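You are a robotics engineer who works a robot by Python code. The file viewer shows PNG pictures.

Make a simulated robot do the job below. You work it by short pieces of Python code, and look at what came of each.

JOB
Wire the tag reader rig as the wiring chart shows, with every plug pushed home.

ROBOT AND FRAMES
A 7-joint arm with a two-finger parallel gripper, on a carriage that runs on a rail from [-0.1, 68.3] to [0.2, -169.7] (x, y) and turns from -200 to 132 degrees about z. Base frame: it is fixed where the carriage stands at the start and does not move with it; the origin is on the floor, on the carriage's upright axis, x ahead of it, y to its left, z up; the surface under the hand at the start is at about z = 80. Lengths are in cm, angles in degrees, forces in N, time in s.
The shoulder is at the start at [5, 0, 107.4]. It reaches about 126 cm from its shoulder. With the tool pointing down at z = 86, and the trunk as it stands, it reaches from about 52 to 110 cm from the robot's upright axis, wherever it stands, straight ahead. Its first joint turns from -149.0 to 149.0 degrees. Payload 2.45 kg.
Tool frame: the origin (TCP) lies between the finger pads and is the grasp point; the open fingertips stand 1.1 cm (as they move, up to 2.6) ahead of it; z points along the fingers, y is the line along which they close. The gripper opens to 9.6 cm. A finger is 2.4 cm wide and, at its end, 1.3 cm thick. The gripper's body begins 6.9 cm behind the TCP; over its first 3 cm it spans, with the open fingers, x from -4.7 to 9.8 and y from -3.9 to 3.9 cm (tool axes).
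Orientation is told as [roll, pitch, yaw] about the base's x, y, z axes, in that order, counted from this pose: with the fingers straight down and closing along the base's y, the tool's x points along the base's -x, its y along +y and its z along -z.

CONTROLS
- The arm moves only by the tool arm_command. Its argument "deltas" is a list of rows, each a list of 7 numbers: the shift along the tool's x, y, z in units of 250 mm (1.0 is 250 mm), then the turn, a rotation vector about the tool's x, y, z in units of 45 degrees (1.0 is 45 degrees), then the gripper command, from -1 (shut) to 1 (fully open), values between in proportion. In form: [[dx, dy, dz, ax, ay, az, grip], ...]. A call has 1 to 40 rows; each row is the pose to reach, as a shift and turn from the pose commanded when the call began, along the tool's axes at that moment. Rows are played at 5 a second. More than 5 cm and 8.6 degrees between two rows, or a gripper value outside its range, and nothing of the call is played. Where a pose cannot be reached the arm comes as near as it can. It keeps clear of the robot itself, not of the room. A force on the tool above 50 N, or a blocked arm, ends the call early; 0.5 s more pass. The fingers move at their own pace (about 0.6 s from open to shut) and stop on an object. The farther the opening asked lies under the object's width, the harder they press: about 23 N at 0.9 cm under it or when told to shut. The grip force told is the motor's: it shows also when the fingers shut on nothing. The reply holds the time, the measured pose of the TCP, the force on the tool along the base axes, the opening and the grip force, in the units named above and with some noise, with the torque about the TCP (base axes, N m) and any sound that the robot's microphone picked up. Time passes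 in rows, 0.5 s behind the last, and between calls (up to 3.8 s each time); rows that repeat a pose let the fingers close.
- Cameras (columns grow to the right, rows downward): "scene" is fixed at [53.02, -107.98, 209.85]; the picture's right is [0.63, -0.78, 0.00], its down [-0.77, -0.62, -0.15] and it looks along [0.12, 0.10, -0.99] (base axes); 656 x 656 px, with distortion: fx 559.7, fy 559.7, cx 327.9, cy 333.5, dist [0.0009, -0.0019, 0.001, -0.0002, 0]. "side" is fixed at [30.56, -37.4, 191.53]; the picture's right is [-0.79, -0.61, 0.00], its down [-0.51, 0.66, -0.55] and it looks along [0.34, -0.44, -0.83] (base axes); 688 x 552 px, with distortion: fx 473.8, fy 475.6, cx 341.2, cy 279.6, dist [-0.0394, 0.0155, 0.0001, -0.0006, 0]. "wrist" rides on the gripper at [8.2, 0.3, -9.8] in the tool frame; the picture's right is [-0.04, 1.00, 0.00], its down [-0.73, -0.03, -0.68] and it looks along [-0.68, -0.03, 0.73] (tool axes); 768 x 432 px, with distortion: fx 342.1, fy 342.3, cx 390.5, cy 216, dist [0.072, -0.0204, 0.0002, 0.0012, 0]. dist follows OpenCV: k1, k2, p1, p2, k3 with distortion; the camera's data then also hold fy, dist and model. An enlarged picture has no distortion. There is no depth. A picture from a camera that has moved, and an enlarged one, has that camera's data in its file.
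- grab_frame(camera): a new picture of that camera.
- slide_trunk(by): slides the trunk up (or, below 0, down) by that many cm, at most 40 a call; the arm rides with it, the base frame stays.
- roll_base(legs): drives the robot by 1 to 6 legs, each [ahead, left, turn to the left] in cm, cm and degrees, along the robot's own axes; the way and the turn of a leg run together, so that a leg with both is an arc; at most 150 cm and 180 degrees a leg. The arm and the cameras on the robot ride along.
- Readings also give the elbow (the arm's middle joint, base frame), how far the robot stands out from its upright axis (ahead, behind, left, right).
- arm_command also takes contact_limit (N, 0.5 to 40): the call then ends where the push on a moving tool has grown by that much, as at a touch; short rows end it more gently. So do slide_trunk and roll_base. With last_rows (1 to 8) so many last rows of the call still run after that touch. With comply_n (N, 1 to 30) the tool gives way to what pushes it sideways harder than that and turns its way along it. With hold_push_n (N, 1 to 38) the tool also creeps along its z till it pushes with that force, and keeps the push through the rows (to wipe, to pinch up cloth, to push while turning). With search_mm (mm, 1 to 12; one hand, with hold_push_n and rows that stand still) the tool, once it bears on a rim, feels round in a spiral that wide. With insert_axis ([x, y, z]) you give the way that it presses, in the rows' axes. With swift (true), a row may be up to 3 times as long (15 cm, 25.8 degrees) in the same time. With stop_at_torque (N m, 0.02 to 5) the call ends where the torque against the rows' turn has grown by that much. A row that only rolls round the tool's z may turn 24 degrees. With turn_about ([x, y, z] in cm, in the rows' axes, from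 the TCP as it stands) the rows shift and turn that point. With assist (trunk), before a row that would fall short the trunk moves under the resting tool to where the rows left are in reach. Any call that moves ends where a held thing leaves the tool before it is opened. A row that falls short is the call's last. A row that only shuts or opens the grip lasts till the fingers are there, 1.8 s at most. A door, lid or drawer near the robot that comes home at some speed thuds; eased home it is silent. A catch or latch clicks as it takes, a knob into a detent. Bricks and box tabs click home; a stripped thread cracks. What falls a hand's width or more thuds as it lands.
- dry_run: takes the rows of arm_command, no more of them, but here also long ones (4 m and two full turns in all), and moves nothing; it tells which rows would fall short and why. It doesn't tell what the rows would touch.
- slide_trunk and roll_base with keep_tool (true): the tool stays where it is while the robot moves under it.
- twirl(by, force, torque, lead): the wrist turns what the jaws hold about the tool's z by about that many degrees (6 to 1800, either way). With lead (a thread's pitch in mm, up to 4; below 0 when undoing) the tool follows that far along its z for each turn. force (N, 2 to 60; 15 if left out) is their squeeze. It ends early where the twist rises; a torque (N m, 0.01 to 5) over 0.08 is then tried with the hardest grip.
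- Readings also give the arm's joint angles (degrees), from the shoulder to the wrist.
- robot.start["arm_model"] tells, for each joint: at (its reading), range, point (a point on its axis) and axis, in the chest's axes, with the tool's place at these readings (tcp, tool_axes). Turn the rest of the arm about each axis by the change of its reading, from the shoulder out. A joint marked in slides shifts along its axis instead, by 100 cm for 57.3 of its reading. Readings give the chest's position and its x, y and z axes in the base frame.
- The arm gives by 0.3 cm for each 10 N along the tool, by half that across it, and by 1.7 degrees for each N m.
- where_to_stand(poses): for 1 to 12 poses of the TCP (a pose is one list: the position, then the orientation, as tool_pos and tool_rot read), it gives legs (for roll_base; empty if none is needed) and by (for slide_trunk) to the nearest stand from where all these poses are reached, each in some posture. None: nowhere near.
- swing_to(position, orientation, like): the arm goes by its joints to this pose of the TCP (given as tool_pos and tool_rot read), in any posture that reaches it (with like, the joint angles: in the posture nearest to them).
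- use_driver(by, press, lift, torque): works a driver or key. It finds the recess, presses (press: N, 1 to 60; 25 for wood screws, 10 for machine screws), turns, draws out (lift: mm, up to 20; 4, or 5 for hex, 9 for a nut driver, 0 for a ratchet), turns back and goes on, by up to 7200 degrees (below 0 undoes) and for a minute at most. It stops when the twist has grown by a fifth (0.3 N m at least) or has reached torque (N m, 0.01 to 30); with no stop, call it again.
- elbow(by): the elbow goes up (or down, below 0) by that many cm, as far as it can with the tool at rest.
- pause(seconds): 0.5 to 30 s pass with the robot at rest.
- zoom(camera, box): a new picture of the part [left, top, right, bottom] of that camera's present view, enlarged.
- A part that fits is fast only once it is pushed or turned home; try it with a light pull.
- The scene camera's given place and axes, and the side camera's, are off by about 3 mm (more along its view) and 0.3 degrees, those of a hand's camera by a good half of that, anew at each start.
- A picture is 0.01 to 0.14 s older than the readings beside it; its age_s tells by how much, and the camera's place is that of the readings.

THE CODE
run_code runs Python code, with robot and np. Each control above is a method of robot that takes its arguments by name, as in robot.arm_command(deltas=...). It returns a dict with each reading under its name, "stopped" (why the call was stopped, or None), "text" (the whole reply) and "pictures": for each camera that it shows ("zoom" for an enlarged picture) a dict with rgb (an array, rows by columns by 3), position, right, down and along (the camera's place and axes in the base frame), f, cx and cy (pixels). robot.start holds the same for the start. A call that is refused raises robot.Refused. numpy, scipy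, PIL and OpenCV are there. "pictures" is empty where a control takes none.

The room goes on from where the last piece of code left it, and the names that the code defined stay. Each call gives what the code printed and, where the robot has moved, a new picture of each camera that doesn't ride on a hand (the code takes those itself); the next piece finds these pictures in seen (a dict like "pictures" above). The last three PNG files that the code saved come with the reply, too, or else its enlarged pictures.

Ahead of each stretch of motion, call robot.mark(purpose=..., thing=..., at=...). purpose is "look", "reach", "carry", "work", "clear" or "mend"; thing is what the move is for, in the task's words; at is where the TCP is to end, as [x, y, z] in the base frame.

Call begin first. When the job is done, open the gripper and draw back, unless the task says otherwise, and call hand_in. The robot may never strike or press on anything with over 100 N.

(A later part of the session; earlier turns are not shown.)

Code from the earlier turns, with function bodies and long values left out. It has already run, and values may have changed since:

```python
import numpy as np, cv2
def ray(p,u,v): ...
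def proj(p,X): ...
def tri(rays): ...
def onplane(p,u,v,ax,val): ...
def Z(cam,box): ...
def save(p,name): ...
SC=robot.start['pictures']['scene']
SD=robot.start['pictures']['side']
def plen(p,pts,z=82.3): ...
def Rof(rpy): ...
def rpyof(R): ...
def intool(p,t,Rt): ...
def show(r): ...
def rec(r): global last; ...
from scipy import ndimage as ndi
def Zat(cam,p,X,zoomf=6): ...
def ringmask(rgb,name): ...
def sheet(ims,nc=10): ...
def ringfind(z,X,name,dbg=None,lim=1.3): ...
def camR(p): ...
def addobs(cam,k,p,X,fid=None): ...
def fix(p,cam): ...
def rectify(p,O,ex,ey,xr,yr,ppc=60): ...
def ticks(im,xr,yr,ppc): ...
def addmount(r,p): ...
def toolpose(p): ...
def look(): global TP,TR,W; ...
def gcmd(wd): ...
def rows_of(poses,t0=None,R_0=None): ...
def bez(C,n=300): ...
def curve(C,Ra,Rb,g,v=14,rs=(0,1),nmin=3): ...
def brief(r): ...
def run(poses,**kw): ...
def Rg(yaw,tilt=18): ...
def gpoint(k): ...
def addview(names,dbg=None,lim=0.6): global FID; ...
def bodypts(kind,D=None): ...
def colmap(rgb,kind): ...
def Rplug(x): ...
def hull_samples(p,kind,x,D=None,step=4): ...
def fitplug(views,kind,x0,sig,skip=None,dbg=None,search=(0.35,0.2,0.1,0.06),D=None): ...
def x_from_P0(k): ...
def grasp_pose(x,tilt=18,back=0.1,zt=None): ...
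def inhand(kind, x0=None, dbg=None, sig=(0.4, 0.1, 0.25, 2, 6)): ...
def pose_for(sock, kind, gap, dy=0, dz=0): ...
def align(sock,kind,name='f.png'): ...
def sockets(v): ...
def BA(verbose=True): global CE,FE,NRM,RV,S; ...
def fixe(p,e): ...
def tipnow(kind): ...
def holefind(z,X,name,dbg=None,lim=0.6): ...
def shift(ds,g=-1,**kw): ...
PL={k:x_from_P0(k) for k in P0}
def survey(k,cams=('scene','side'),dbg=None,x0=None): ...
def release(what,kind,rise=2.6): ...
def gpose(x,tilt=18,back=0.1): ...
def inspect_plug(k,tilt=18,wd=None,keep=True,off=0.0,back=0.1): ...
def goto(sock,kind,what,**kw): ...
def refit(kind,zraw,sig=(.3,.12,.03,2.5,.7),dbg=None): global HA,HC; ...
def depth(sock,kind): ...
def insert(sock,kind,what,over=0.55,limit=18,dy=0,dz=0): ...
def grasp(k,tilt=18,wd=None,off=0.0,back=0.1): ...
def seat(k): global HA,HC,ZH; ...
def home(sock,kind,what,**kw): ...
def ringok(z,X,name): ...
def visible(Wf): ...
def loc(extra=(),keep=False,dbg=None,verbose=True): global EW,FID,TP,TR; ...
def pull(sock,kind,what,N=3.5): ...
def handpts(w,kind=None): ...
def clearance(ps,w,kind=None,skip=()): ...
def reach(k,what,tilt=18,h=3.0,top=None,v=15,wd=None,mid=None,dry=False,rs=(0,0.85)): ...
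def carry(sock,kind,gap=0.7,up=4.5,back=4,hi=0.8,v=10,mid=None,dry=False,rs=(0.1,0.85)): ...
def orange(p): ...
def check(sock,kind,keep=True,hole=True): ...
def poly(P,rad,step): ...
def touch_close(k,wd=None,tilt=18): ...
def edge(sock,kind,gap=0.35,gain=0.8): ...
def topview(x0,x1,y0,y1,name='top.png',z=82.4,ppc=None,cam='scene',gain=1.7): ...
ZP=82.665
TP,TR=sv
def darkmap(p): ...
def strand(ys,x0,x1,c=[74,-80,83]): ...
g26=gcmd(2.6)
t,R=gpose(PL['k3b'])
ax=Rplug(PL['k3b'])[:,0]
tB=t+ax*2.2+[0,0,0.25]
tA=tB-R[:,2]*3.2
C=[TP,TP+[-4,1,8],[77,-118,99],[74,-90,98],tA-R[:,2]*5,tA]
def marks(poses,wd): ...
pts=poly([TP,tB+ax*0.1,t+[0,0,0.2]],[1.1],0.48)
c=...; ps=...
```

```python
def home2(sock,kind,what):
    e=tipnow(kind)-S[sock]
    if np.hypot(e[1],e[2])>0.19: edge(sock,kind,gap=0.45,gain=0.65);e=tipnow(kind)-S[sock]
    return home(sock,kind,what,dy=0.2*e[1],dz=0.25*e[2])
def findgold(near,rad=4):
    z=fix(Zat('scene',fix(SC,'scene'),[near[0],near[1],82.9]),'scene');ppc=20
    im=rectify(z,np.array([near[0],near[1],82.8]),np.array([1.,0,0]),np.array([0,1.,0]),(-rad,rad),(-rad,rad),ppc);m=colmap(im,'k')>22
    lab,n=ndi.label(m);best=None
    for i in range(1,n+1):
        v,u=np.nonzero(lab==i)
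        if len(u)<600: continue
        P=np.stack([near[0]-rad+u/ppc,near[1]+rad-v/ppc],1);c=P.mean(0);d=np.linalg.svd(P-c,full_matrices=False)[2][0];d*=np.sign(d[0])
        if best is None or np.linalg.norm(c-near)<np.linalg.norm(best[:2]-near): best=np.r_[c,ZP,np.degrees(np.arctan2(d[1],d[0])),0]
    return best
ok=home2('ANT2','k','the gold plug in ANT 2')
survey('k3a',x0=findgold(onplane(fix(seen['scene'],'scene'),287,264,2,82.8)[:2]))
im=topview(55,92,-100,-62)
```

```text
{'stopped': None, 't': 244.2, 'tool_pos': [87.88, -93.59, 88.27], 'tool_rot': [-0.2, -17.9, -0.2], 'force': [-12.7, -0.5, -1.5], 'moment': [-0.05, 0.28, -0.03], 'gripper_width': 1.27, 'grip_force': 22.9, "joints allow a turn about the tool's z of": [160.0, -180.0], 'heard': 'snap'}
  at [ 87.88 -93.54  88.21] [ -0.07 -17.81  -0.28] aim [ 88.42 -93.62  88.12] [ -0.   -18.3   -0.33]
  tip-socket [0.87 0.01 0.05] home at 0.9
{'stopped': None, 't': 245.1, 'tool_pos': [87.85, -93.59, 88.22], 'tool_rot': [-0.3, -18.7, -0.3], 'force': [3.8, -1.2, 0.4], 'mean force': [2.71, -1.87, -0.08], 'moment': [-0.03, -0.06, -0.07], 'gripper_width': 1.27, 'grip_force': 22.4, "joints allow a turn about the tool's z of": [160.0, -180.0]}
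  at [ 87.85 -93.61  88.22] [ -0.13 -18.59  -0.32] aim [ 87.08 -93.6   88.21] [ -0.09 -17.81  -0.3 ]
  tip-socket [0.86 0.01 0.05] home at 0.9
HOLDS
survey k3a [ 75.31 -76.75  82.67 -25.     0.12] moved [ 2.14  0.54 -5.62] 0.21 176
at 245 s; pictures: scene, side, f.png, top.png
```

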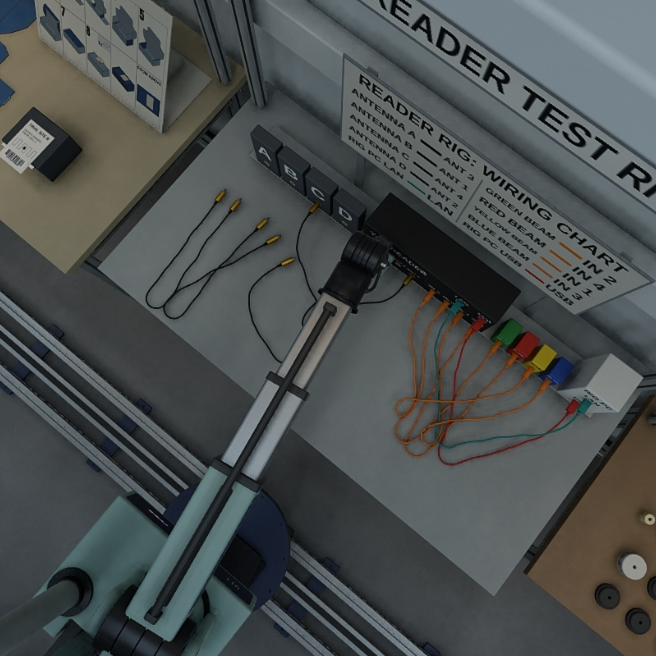

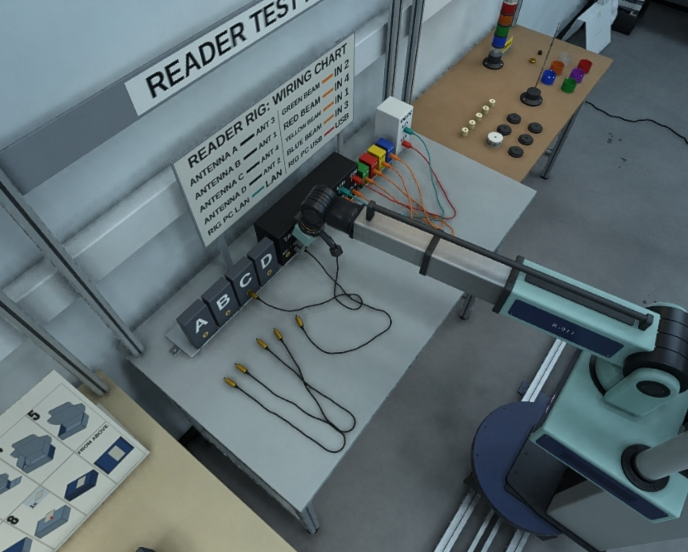

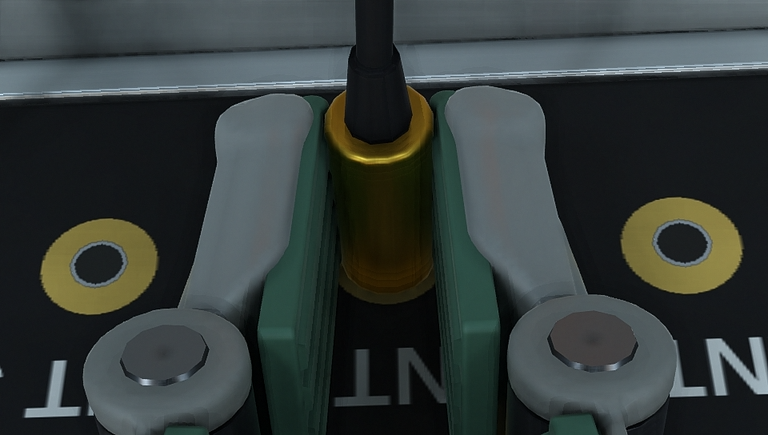

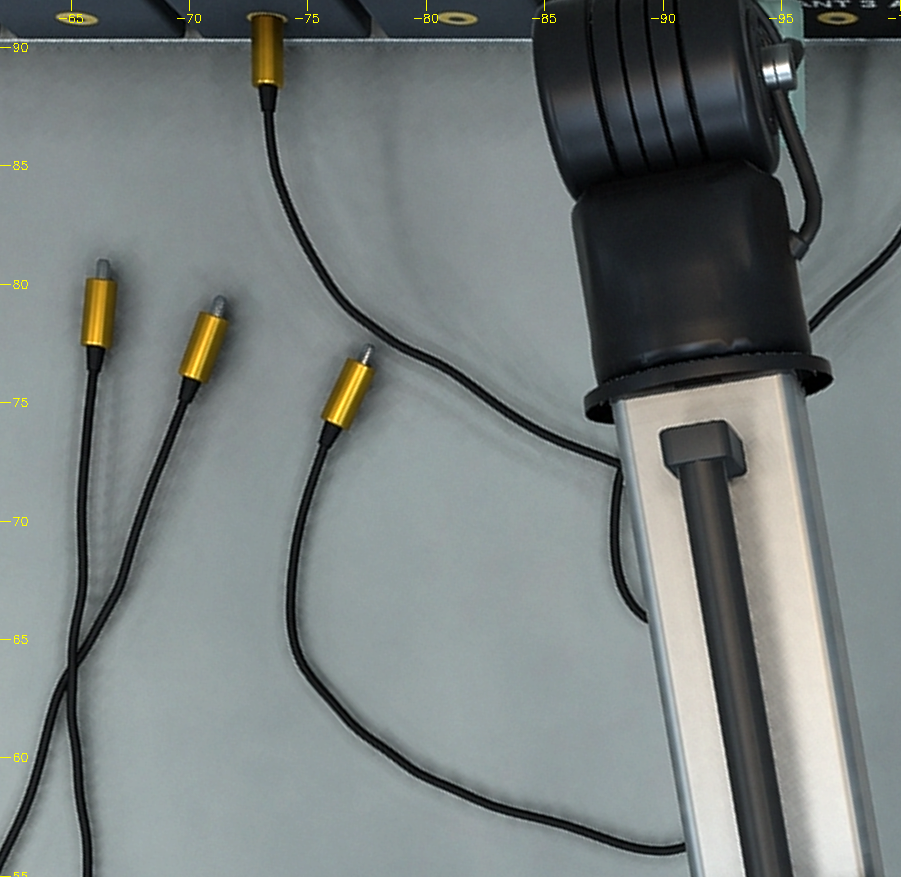

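```python
release('gold plug in ANT 2','k')
reach('k3a','other plug of the ANT 2 cable',tilt=19,top=91.8);inspect_plug('k3a',tilt=19)
```

```text
{'stopped': None, 't': 247.0, 'tool_pos': [86.76, -93.64, 90.66], 'tool_rot': [0.2, -18.4, -0.3], 'force': [0.3, 0.6, 0.2], 'moment': [0.01, -0.01, 0.0], 'gripper_width': 2.59, 'grip_force': 0.1, "joints allow a turn about the tool's z of": [160.0, -180.0]}
  at [ 86.75 -93.5   90.71] [  0.22 -18.41  -0.46] aim [ 87.04 -93.59  90.78] [ -0.12 -18.57  -0.33]
clearance {'rack': 1.68, 'plug': 1.92, 'cable': 1.71} in the descent 
{'stopped': None, 't': 249.5, 'tool_pos': [73.66, -76.05, 87.77], 'tool_rot': [-0.3, -19.2, -25.0], 'force': [0.2, 0.1, 0.4], 'moment': [-0.01, -0.03, -0.02], 'gripper_width': 2.59, 'grip_force': 0.0, "joints allow a turn about the tool's z of": [110.0, -220.0]}
  at [ 73.65 -76.05  87.72] [ -0.22 -19.06 -24.99] aim [ 73.62 -75.97  87.79] [  0. -19. -25.]
  located by {'B': 0.3, 'D': 0.3, 'ANT1': 0.5} [ 0.01  0.05  0.09 -0.01  0.02  0.06] -> [ 73.74 -76.08  87.73] [ -0.16 -19.07 -25.03]
plug k3a [ 75.28 -76.73  82.67 -24.95  -0.1 ] vs [-0.03  0.02 -0.    0.05 -0.23] 0.1 79
at 249 s; pictures: scene, side, w.png
```

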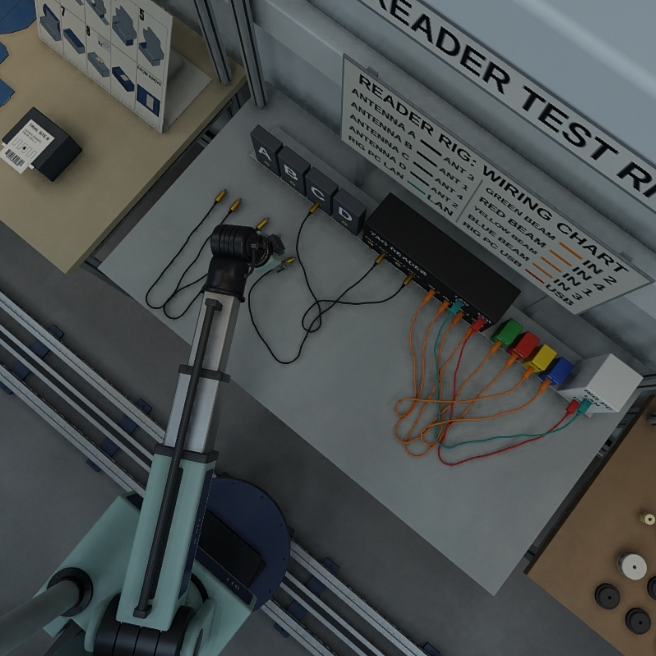

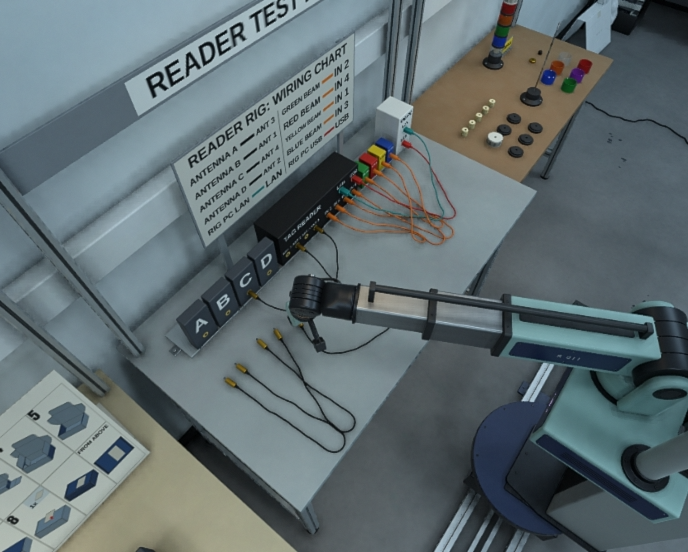

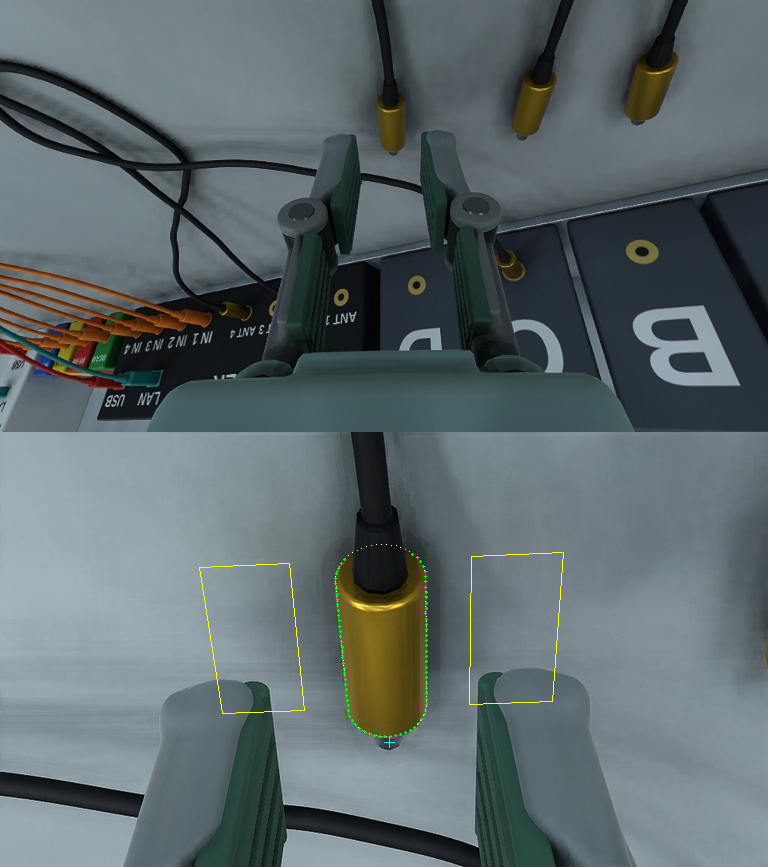

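```python
if grasp('k3a',tilt=19):
    t1,R1=pose_for('D','k',0.7)
    ps=curve([TP,TP-TR[:,2]*4.5,TP+[0.5,-1,7],t1+[-4,0,1.5],t1],TR,R1,-1,v=8,rs=(0.25,0.9));c=clearance(ps,1.3,'k');print(c,len(ps),np.array([p[0] for p in ps]).round(1).tolist());assert c['plug']>0.5
    robot.mark(purpose='carry',thing='ANT 2 cable plug to antenna D',at=pose_for('D','k',-0.9)[0].round(1).tolist())
    r=run(ps);check('D','k')
```

```text
{'stopped': None, 't': 252.8, 'tool_pos': [74.43, -76.3, 84.84], 'tool_rot': [-0.2, -19.2, -25.0], 'force': [-0.2, 0.5, 0.1], 'moment': [0.0, 0.0, 0.0], 'gripper_width': 1.28, 'grip_force': 23.4, "joints allow a turn about the tool's z of": [110.0, -220.0], 'a touch in row 13; it went on from row 14': ''}
  at [ 74.46 -76.49  84.76] [ -0.05 -19.08 -24.95] aim [ 74.48 -76.35  84.6 ] [  0.   -19.   -24.95]
in hand [ 75.26 -76.78  82.65 -24.98  -0.09] fit 0.35 73 [-0.16 -0.03  2.34] [-0.944 -0.001  0.329] width 1.28 tool z 84.81
{'rack': 0.65, 'plug': 5.13, 'cable': 0.34} 13 [[74.3, -76.3, 85.3], [74.1, -76.2, 86.3], [74.1, -76.4, 87.6], [74.7, -76.9, 88.8], [76.0, -77.7, 89.7], [77.5, -78.6, 90.0], [79.1, -79.5, 90.0], [80.7, -80.4, 89.7], [82.2, -81.0, 89.4], [83.6, -81.5, 89.0], [84.8, -81.8, 88.6], [85.7, -82.0, 88.3], [86.2, -82.0, 88.1]]
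{'stopped': None, 't': 255.8, 'tool_pos': [86.23, -82.08, 88.34], 'tool_rot': [-0.2, -19.2, 0.1], 'force': [0.4, -1.1, -0.7], 'moment': [-0.01, 0.01, 0.02], 'gripper_width': 1.28, 'grip_force': 23.3, "joints allow a turn about the tool's z of": [150.0, -190.0]}
  at [ 86.4  -81.93  88.15] [ -0.15 -19.13   0.18] aim [ 86.22 -82.01  88.14] [ -0.   -19.18   0.16]
  located by {'B': 0.3, 'ANT1': 0.3, 'ANT3': 0.2, 'D': 0.6} [-0.07 -0.08 -0.09  0.05  0.    0.03] -> [ 86.28 -82.    88.11] [ -0.12 -19.08   0.16]
slip [-0.    0.   -0.   -0.02 -0.04] 0.2
tip-socket [-0.66  0.01 -0.04] plug yaw,pitch [ 0.1 -0.1]
at 256 s; pictures: scene, side, h.png, w.png
```

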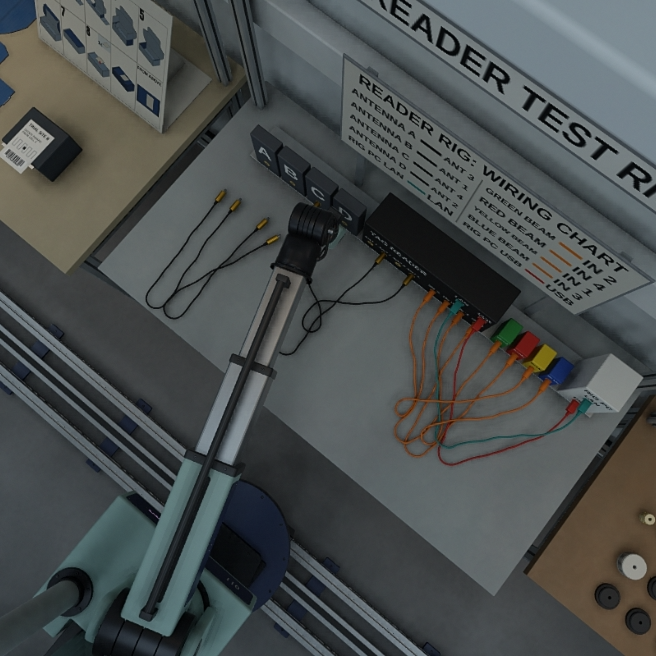

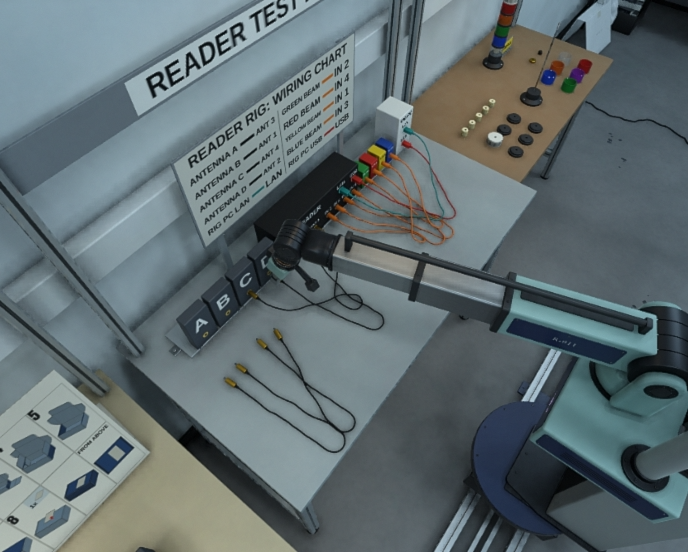

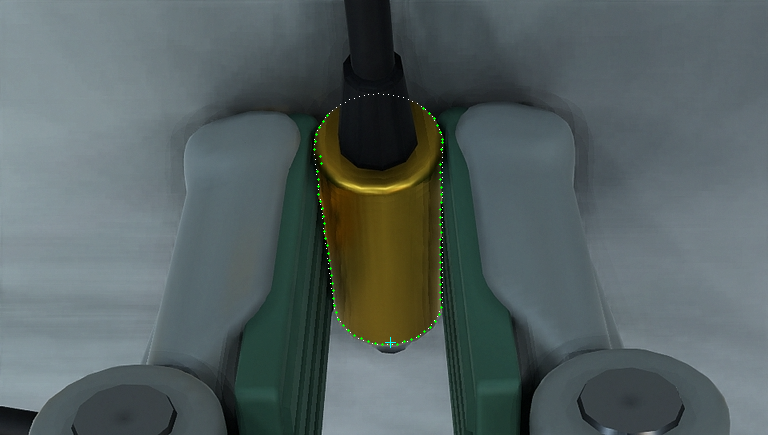

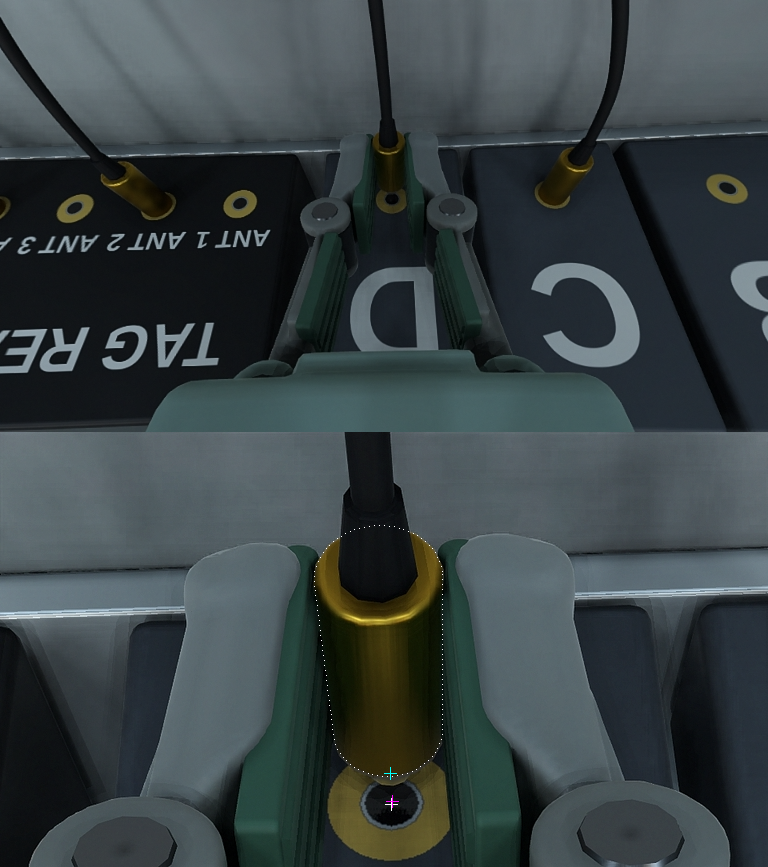

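```python
ok=home2('D','k','the gold plug in antenna D')
survey('k2a');survey('k2b')
z1_=Zat('scene',fix(SC,'scene'),[52,-61,82.3]);z2_=Zat('side',fix(SD,'side'),[52,-61,82.3])
def crop(z,cam,X,n=110):
    u,v=proj(fix(z,cam),X).astype(int);c=z['rgb'][v-n:v+n,u-n:u+n].astype(float);return cv2.resize(np.clip(255*(c/110)**0.6,0,255).astype(np.uint8),(600,600),interpolation=cv2.INTER_CUBIC)
save(np.hstack([crop(z1_,'scene',[52,-61,82.3]),crop(z2_,'side',[52,-61,82.3])]),'a.png')
```

```text
{'stopped': None, 't': 258.2, 'tool_pos': [87.78, -82.04, 88.14], 'tool_rot': [-0.2, -18.7, 0.1], 'force': [-10.5, -0.8, 1.8], 'moment': [-0.01, 0.19, 0.02], 'gripper_width': 1.28, 'grip_force': 22.7, "joints allow a turn about the tool's z of": [150.0, -190.0], 'heard': 'snap'}
  at [ 87.82 -81.97  88.23] [ -0.12 -18.69   0.16] aim [ 88.38 -82.01  88.14] [  0.   -19.18   0.16]
  tip-socket [0.85 0.01 0.04] home at 0.9
{'stopped': None, 't': 259.1, 'tool_pos': [87.75, -82.05, 88.11], 'tool_rot': [-0.1, -19.3, 0.2], 'force': [2.9, -0.2, -0.3], 'mean force': [1.81, 0.35, -0.24], 'moment': [0.03, -0.03, 0.01], 'gripper_width': 1.28, 'grip_force': 22.6, "joints allow a turn about the tool's z of": [150.0, -190.0]}
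  at [ 87.88 -82.06  88.29] [  0.02 -19.25   0.06] aim [ 87.13 -81.99  88.21] [ -0.13 -18.68   0.15]
  tip-socket [ 0.87 -0.    0.05] home at 0.9
HOLDS
survey k2a [ 78.69 -66.24  82.66  -5.19   0.06] moved [0.06 0.02 0.  ] 0.22 178
survey k2b [ 77.28 -70.65  82.65 -19.81   0.14] moved [0.06 0.02 0.02] 0.22 176
at 259 s; pictures: scene, side, f.png, a.png
```

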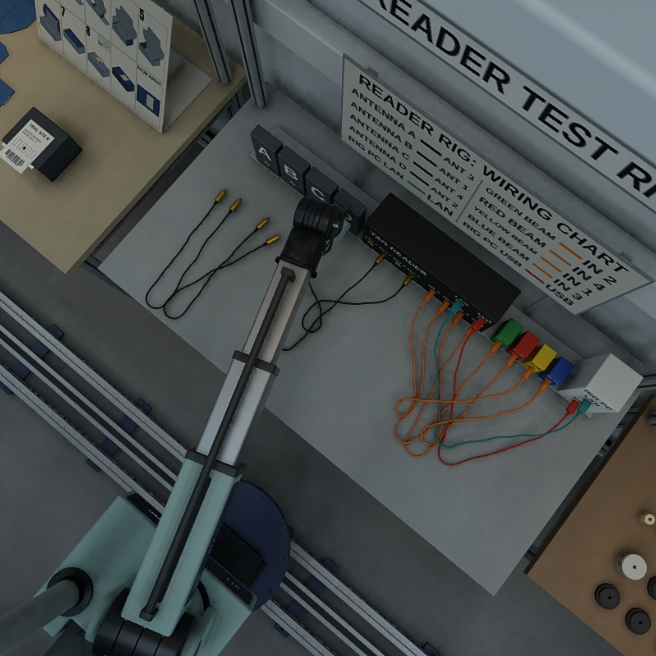

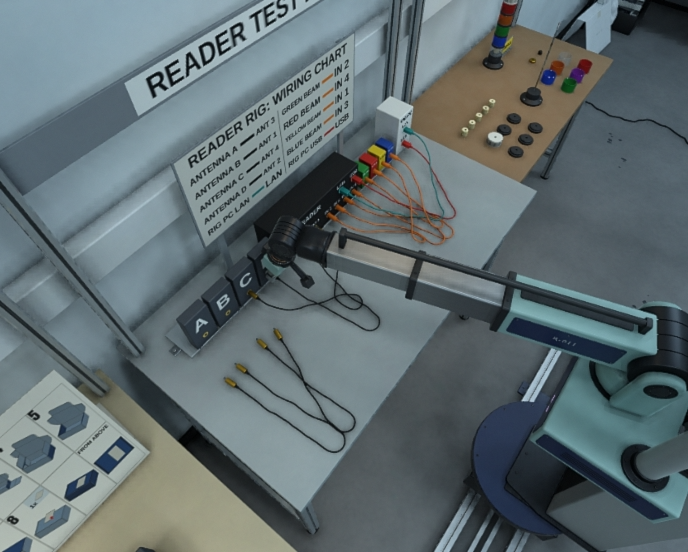

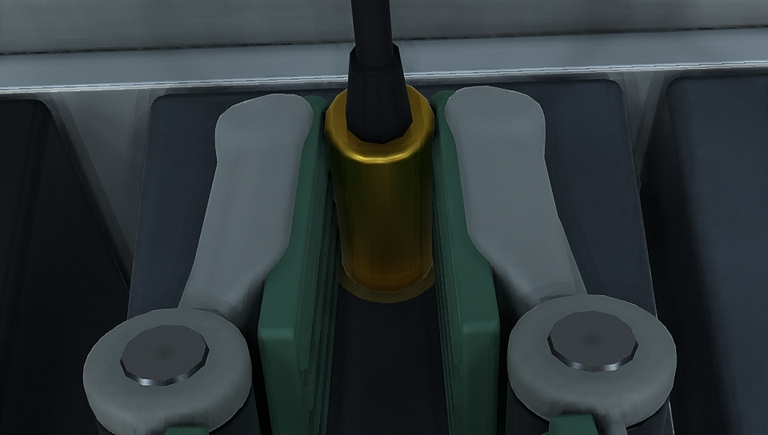

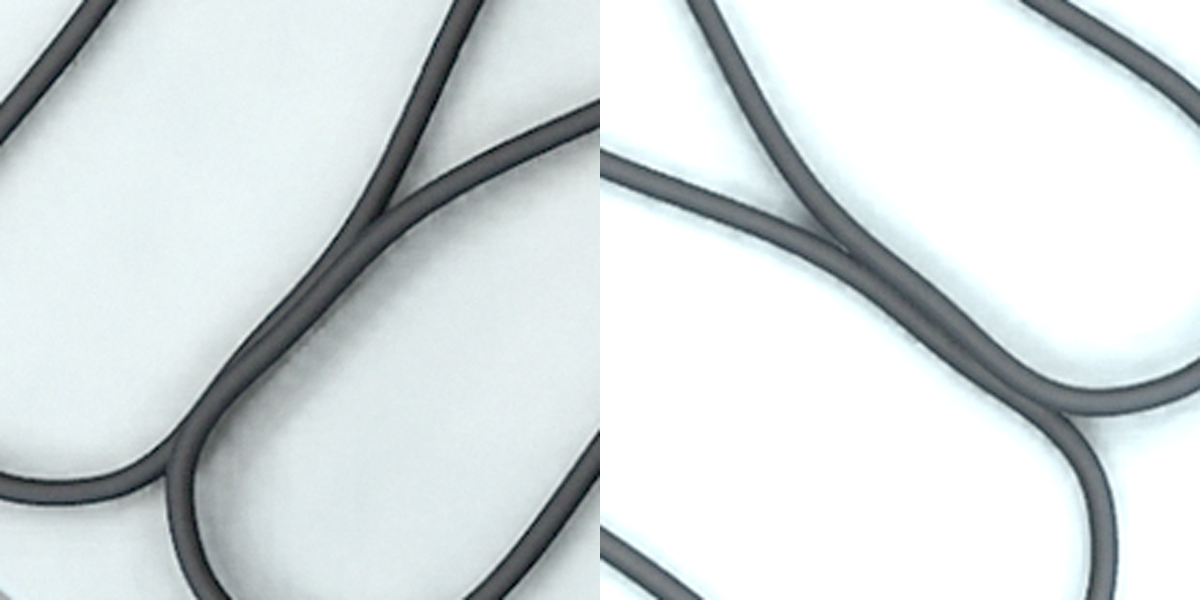

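```python
release('gold plug in antenna D','k')
reach('k2a','black cable plug for ANT 1',top=92);inspect_plug('k2a')
```

```text
{'stopped': None, 't': 261.0, 'tool_pos': [86.85, -82.0, 90.74], 'tool_rot': [-0.1, -19.3, 0.2], 'force': [-0.1, 0.7, 0.2], 'moment': [-0.01, 0.01, -0.04], 'gripper_width': 2.63, 'grip_force': 0.0, "joints allow a turn about the tool's z of": [150.0, -190.0]}
  at [ 86.89 -81.96  90.62] [ -0.12 -19.23   0.17] aim [ 87.02 -82.01  90.8 ] [ -0.   -19.2    0.08]
clearance {'rack': 1.52, 'plug': 1.85, 'cable': 1.79} in the descent 
{'stopped': None, 't': 263.4, 'tool_pos': [76.67, -66.28, 88.0], 'tool_rot': [0.1, -18.1, -5.1], 'force': [0.7, -1.7, -0.7], 'moment': [0.0, 0.01, 0.0], 'gripper_width': 2.63, 'grip_force': 0.0, "joints allow a turn about the tool's z of": [130.0, -210.0]}
  at [ 76.77 -66.29  87.94] [  0.1  -18.09  -5.07] aim [ 76.93 -66.08  87.8 ] [ -0.   -18.    -5.19]
  located by {'A': 0.1, 'B': 0.1, 'ANT1': 0.1} [ 0.02 -0.01 -0.03  0.   -0.    0.02] -> [ 76.74 -66.26  87.95] [  0.12 -18.09  -5.09]
plug k2a [ 78.66 -66.24  82.67  -5.23  -0.08] vs [-0.03 -0.    0.01 -0.04 -0.14] 0.13 81
at 263 s; pictures: scene, side, w.png
```

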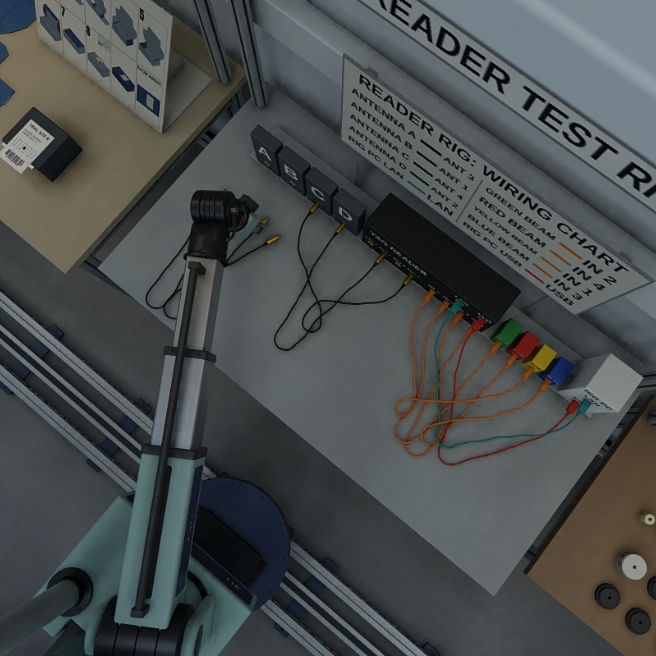

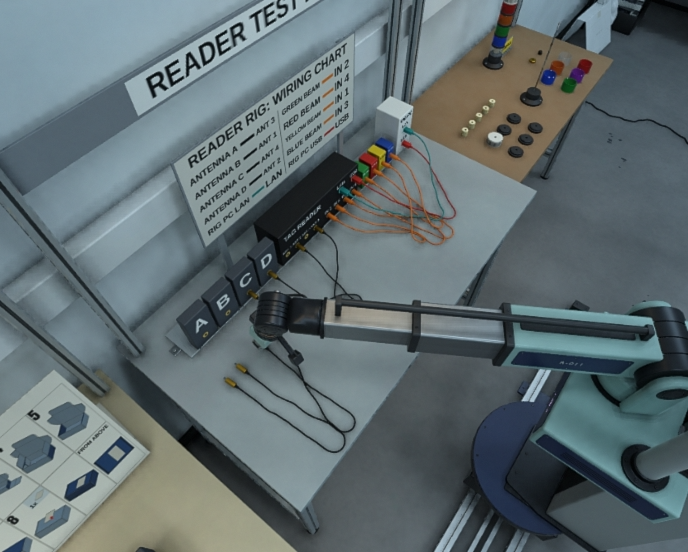

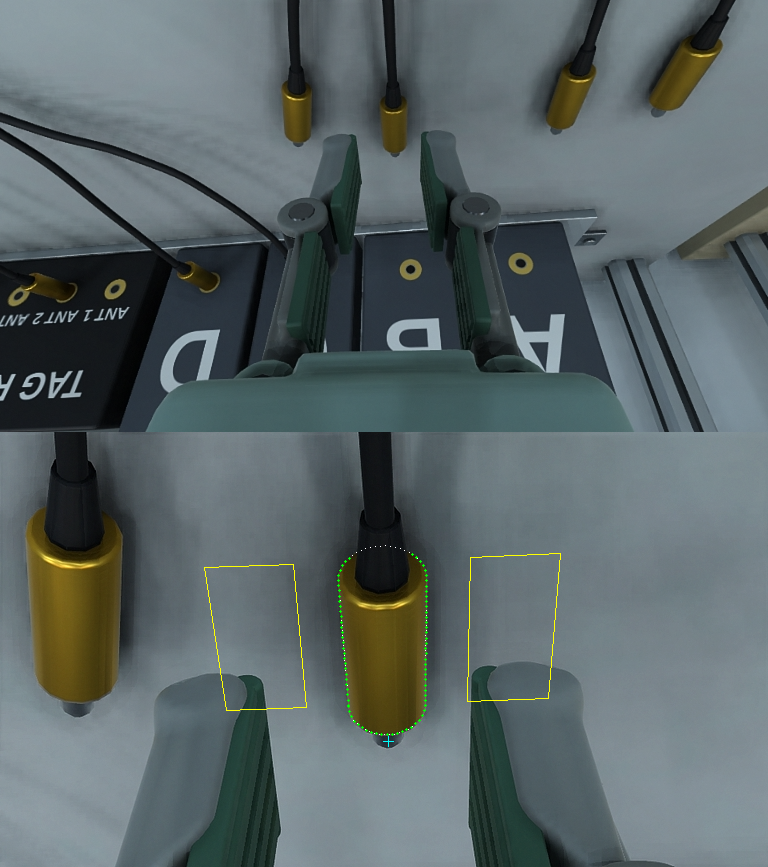

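```python
if grasp('k2a'): goto('ANT1','k','black cable plug to ANT 1',up=8,mid=[[79.5,-86,92]],back=3,hi=1.5,v=10)
```

```text
{'stopped': None, 't': 267.4, 'tool_pos': [78.01, -66.02, 84.87], 'tool_rot': [0.1, -18.1, -5.0], 'force': [-0.6, 0.6, 0.3], 'moment': [0.01, 0.0, 0.0], 'gripper_width': 1.29, 'grip_force': 22.8, "joints allow a turn about the tool's z of": [130.0, -210.0], 'a touch in row 12; it went on from row 13': ''}
  at [ 78.06 -66.01  84.83] [  0.15 -18.04  -5.15] aim [ 77.82 -66.17  84.59] [  0.   -18.    -5.23]
in hand [ 78.68 -66.09  82.66  -4.75  -0.02] fit 0.43 75 [ 0.05 -0.04  2.26] [-0.951  0.005  0.31 ] width 1.29 tool z 84.83
clearance {'rack': 0.64, 'plug': 1.44, 'cable': 1.81} rows 17 top 91.0
{'stopped': None, 't': 271.2, 'tool_pos': [86.39, -89.66, 88.15], 'tool_rot': [-0.1, -17.8, -0.2], 'force': [0.0, 0.2, -0.1], 'moment': [0.0, -0.04, -0.02], 'gripper_width': 1.29, 'grip_force': 22.9, "joints allow a turn about the tool's z of": [160.0, -180.0]}
  at [ 86.41 -89.55  88.2 ] [ -0.11 -17.85  -0.2 ] aim [ 86.51 -89.61  88.16] [ -0.   -18.06  -0.2 ]
  located by {'ANT3': 0.3, 'ANT1': 0.5} [-0.06 -0.01  0.04  0.01 -0.02 -0.02] -> [ 86.44 -89.62  88.16] [ -0.14 -17.84  -0.2 ]
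slip [ 0.   -0.    0.   -0.05  0.08] 0.37
tip-socket [-0.78 -0.02 -0.01] plug yaw,pitch [ 0.1 -0.2]
at 271 s; pictures: scene, side, h.png, w.png
```

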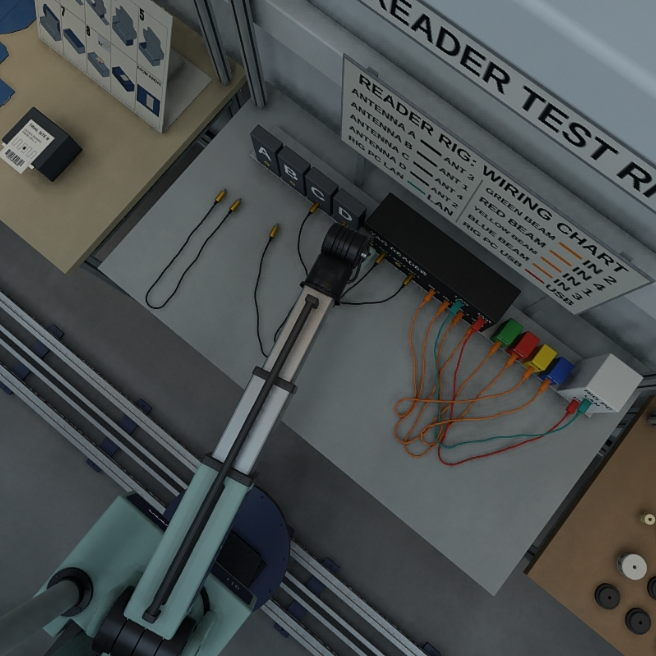

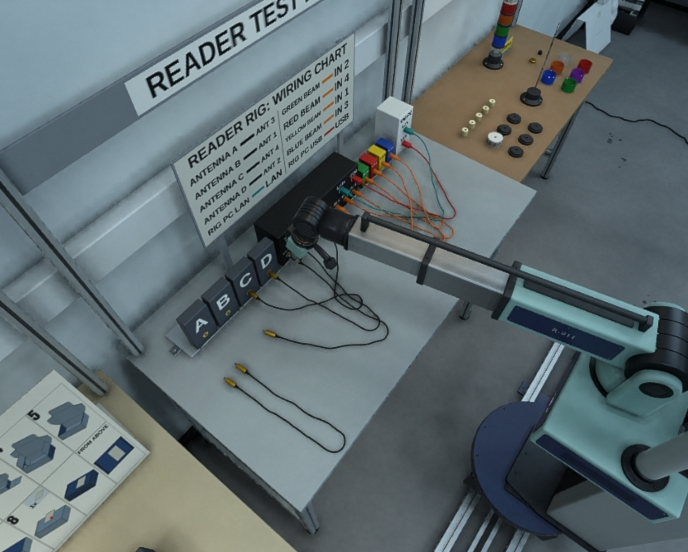

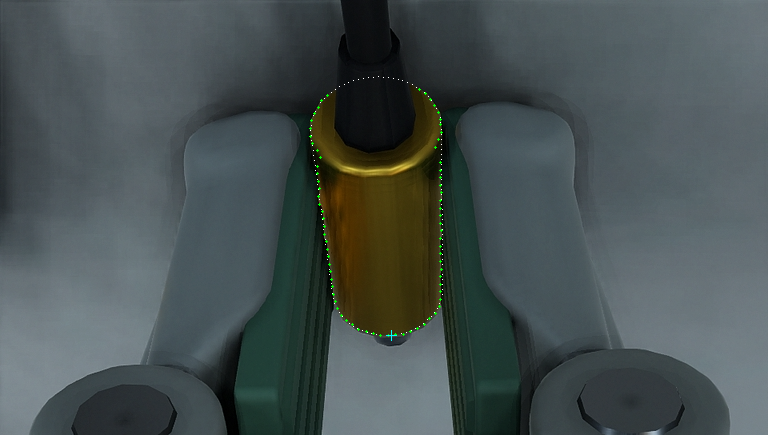

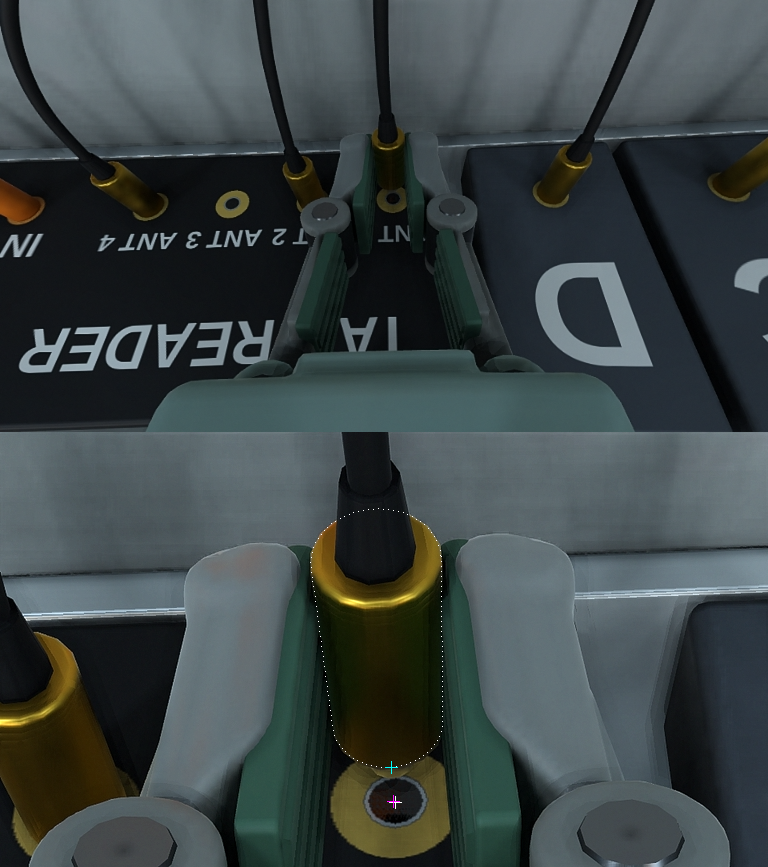

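```python
ok=home2('ANT1','k','the gold plug in ANT 1')
survey('k2b',x0=findgold(onplane(fix(seen['scene'],'scene'),274,231,2,82.8)[:2]))
if ok:
    release('gold plug in ANT 1','k')
    reach('k2b','other plug of the ANT 1 cable',tilt=19,top=92);inspect_plug('k2b',tilt=19)
```

```text
{'stopped': None, 't': 273.7, 'tool_pos': [88.24, -89.66, 88.26], 'tool_rot': [0.0, -17.5, -0.2], 'force': [-13.5, 0.0, -0.8], 'moment': [0.02, 0.27, -0.03], 'gripper_width': 1.29, 'grip_force': 22.4, "joints allow a turn about the tool's z of": [160.0, -180.0], 'heard': 'snap'}
  at [ 88.19 -89.64  88.21] [  0.05 -17.42  -0.24] aim [ 88.66 -89.61  88.16] [ -0.   -18.06  -0.2 ]
  tip-socket [ 0.92 -0.05 -0.01] home at 0.9
{'stopped': None, 't': 274.6, 'tool_pos': [88.2, -89.66, 88.22], 'tool_rot': [0.0, -18.5, -0.3], 'force': [2.7, 0.6, -0.9], 'mean force': [1.69, 0.07, -0.38], 'moment': [0.0, -0.04, -0.03], 'gripper_width': 1.29, 'grip_force': 22.4, "joints allow a turn about the tool's z of": [160.0, -180.0]}
  at [ 88.08 -89.55  88.21] [  0.07 -18.31  -0.35] aim [ 87.34 -89.65  88.18] [  0.05 -17.4   -0.26]
  tip-socket [0.85 0.01 0.05] home at 0.9
HOLDS
survey k2b [ 79.03 -69.56  82.64  18.85  -0.02] moved [ 1.75  1.09 38.66] 0.23 175
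{'stopped': None, 't': 276.3, 'tool_pos': [87.03, -89.71, 90.96], 'tool_rot': [0.0, -18.5, -0.3], 'force': [0.6, 0.0, 0.4], 'moment': [0.0, 0.01, 0.0], 'gripper_width': 2.59, 'grip_force': 0.2, "joints allow a turn about the tool's z of": [160.0, -180.0]}
  at [ 87.07 -89.66  90.87] [  0.1  -18.35  -0.33] aim [ 87.27 -89.59  90.8 ] [  0.07 -18.29  -0.37]
clearance {'rack': 1.32, 'plug': 2.03, 'cable': 1.48} in the descent 
{'stopped': None, 't': 278.8, 'tool_pos': [77.17, -70.11, 87.86], 'tool_rot': [0.2, -18.6, 18.6], 'force': [0.2, -0.6, -0.4], 'moment': [0.01, 0.0, 0.0], 'gripper_width': 2.59, 'grip_force': 0.0, "joints allow a turn about the tool's z of": [160.0, -180.0]}
  at [ 77.12 -69.93  87.6 ] [  0.28 -18.53  18.64] aim [ 77.25 -70.16  87.79] [  0.   -19.    18.85]
  located by {'B': 0.4} [-0.13  0.17 -0.02 -0.12 -0.1   0.01] -> [ 77.25 -70.06  87.78] [  0.24 -18.65  18.55]
plug k2b [ 78.99 -69.55  82.66  18.83  -0.1 ] vs [-0.04  0.01  0.02 -0.02 -0.09] 0.09 79
at 279 s; pictures: scene, side, f.png, w.png
```

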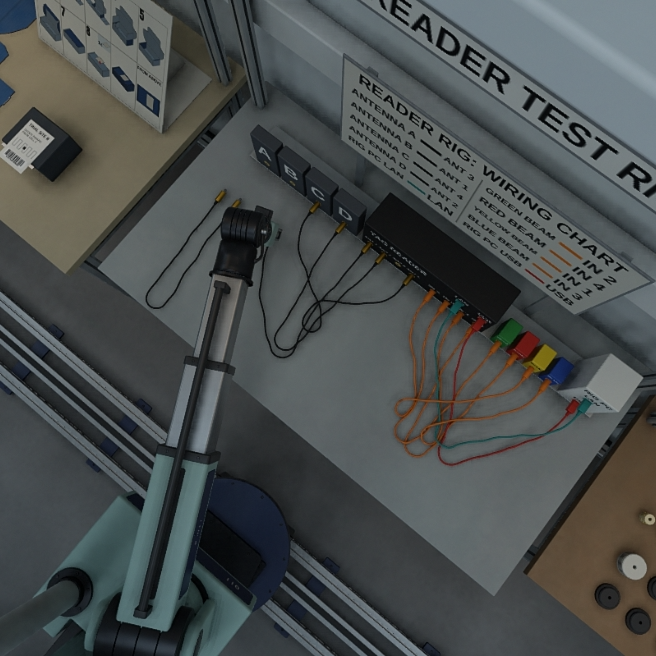

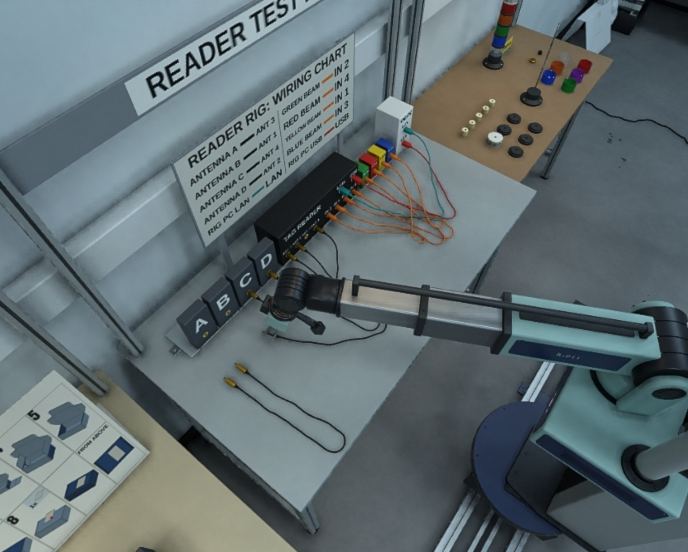

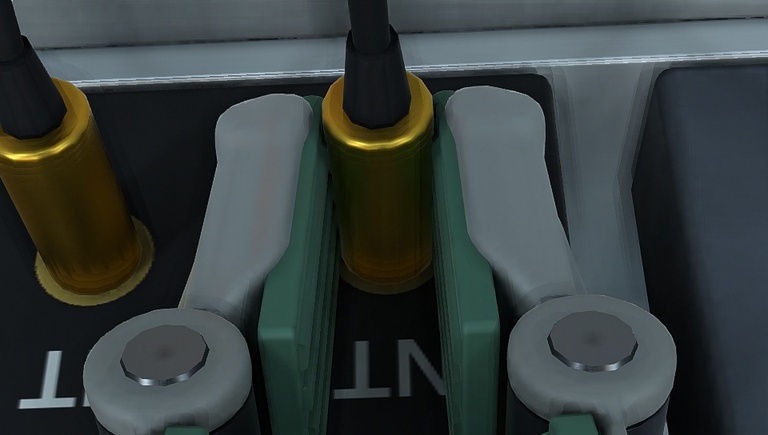

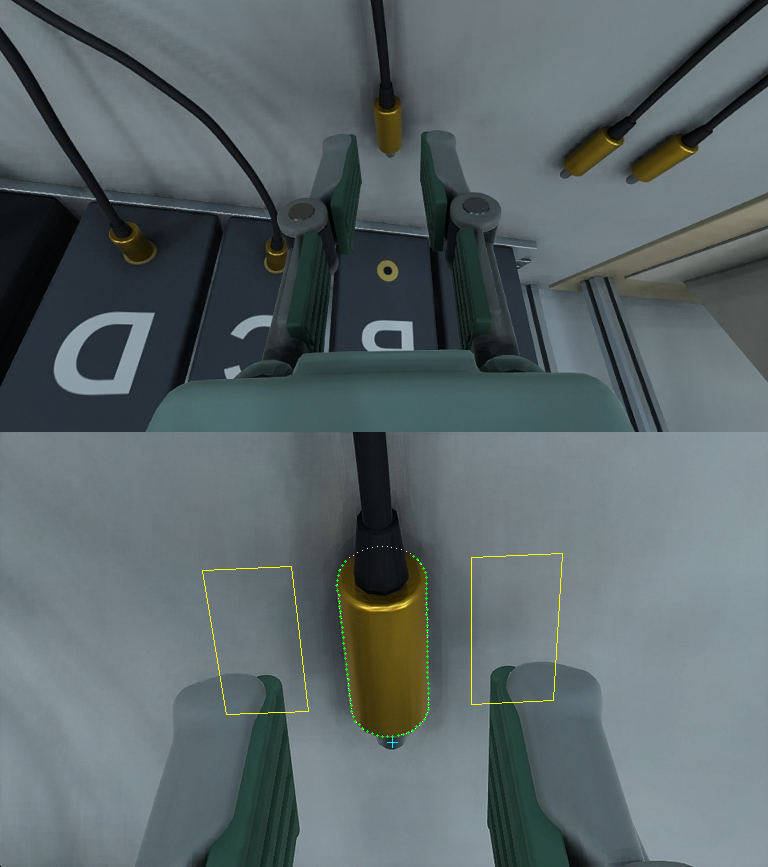

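```python
if grasp('k2b',tilt=19,back=0.18): goto('B','k','ANT 1 cable plug to antenna B',up=3,back=3,hi=0.3,v=8)
```

```text
{'stopped': None, 't': 282.8, 'tool_pos': [78.05, -69.92, 84.93], 'tool_rot': [0.0, -19.2, 19.2], 'force': [-0.3, 0.7, -0.4], 'moment': [0.0, -0.02, 0.01], 'gripper_width': 1.25, 'grip_force': 23.0, "joints allow a turn about the tool's z of": [160.0, -180.0], 'a touch in row 12; it went on from row 13': ''}
  at [ 78.08 -69.96  84.83] [ -0.03 -19.15  19.16] aim [ 78.07 -69.86  84.6 ] [  0.   -19.    18.83]
in hand [ 78.97 -69.65  82.65  19.05  -0.05] fit 0.33 73 [-0.18 -0.04  2.37] [-0.944 -0.002  0.329] width 1.25 tool z 84.83
clearance {'rack': 0.65, 'plug': 5.16, 'cable': 1.77} rows 9 top 88.2
{'stopped': None, 't': 285.0, 'tool_pos': [86.1, -66.47, 88.25], 'tool_rot': [-0.1, -19.2, 0.3], 'force': [-0.8, 0.7, -0.7], 'moment': [0.02, 0.03, 0.01], 'gripper_width': 1.25, 'grip_force': 22.6, "joints allow a turn about the tool's z of": [140.0, -200.0]}
  at [ 86.18 -66.43  88.23] [ -0.03 -18.91   0.3 ] aim [ 86.2  -66.41  88.17] [ -0.   -19.2    0.24]
  located by {'A': 0.3, 'B': 0.2} [ 0.01 -0.03 -0.02  0.02  0.01 -0.03] -> [ 86.14 -66.42  88.21] [ -0.05 -18.89   0.33]
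slip [-0.01 -0.   -0.    0.02 -0.05] 0.28
tip-socket [-0.77 -0.    0.02] plug yaw,pitch [ 0.2 -0.3]
at 285 s; pictures: scene, side, h.png, w.png
```

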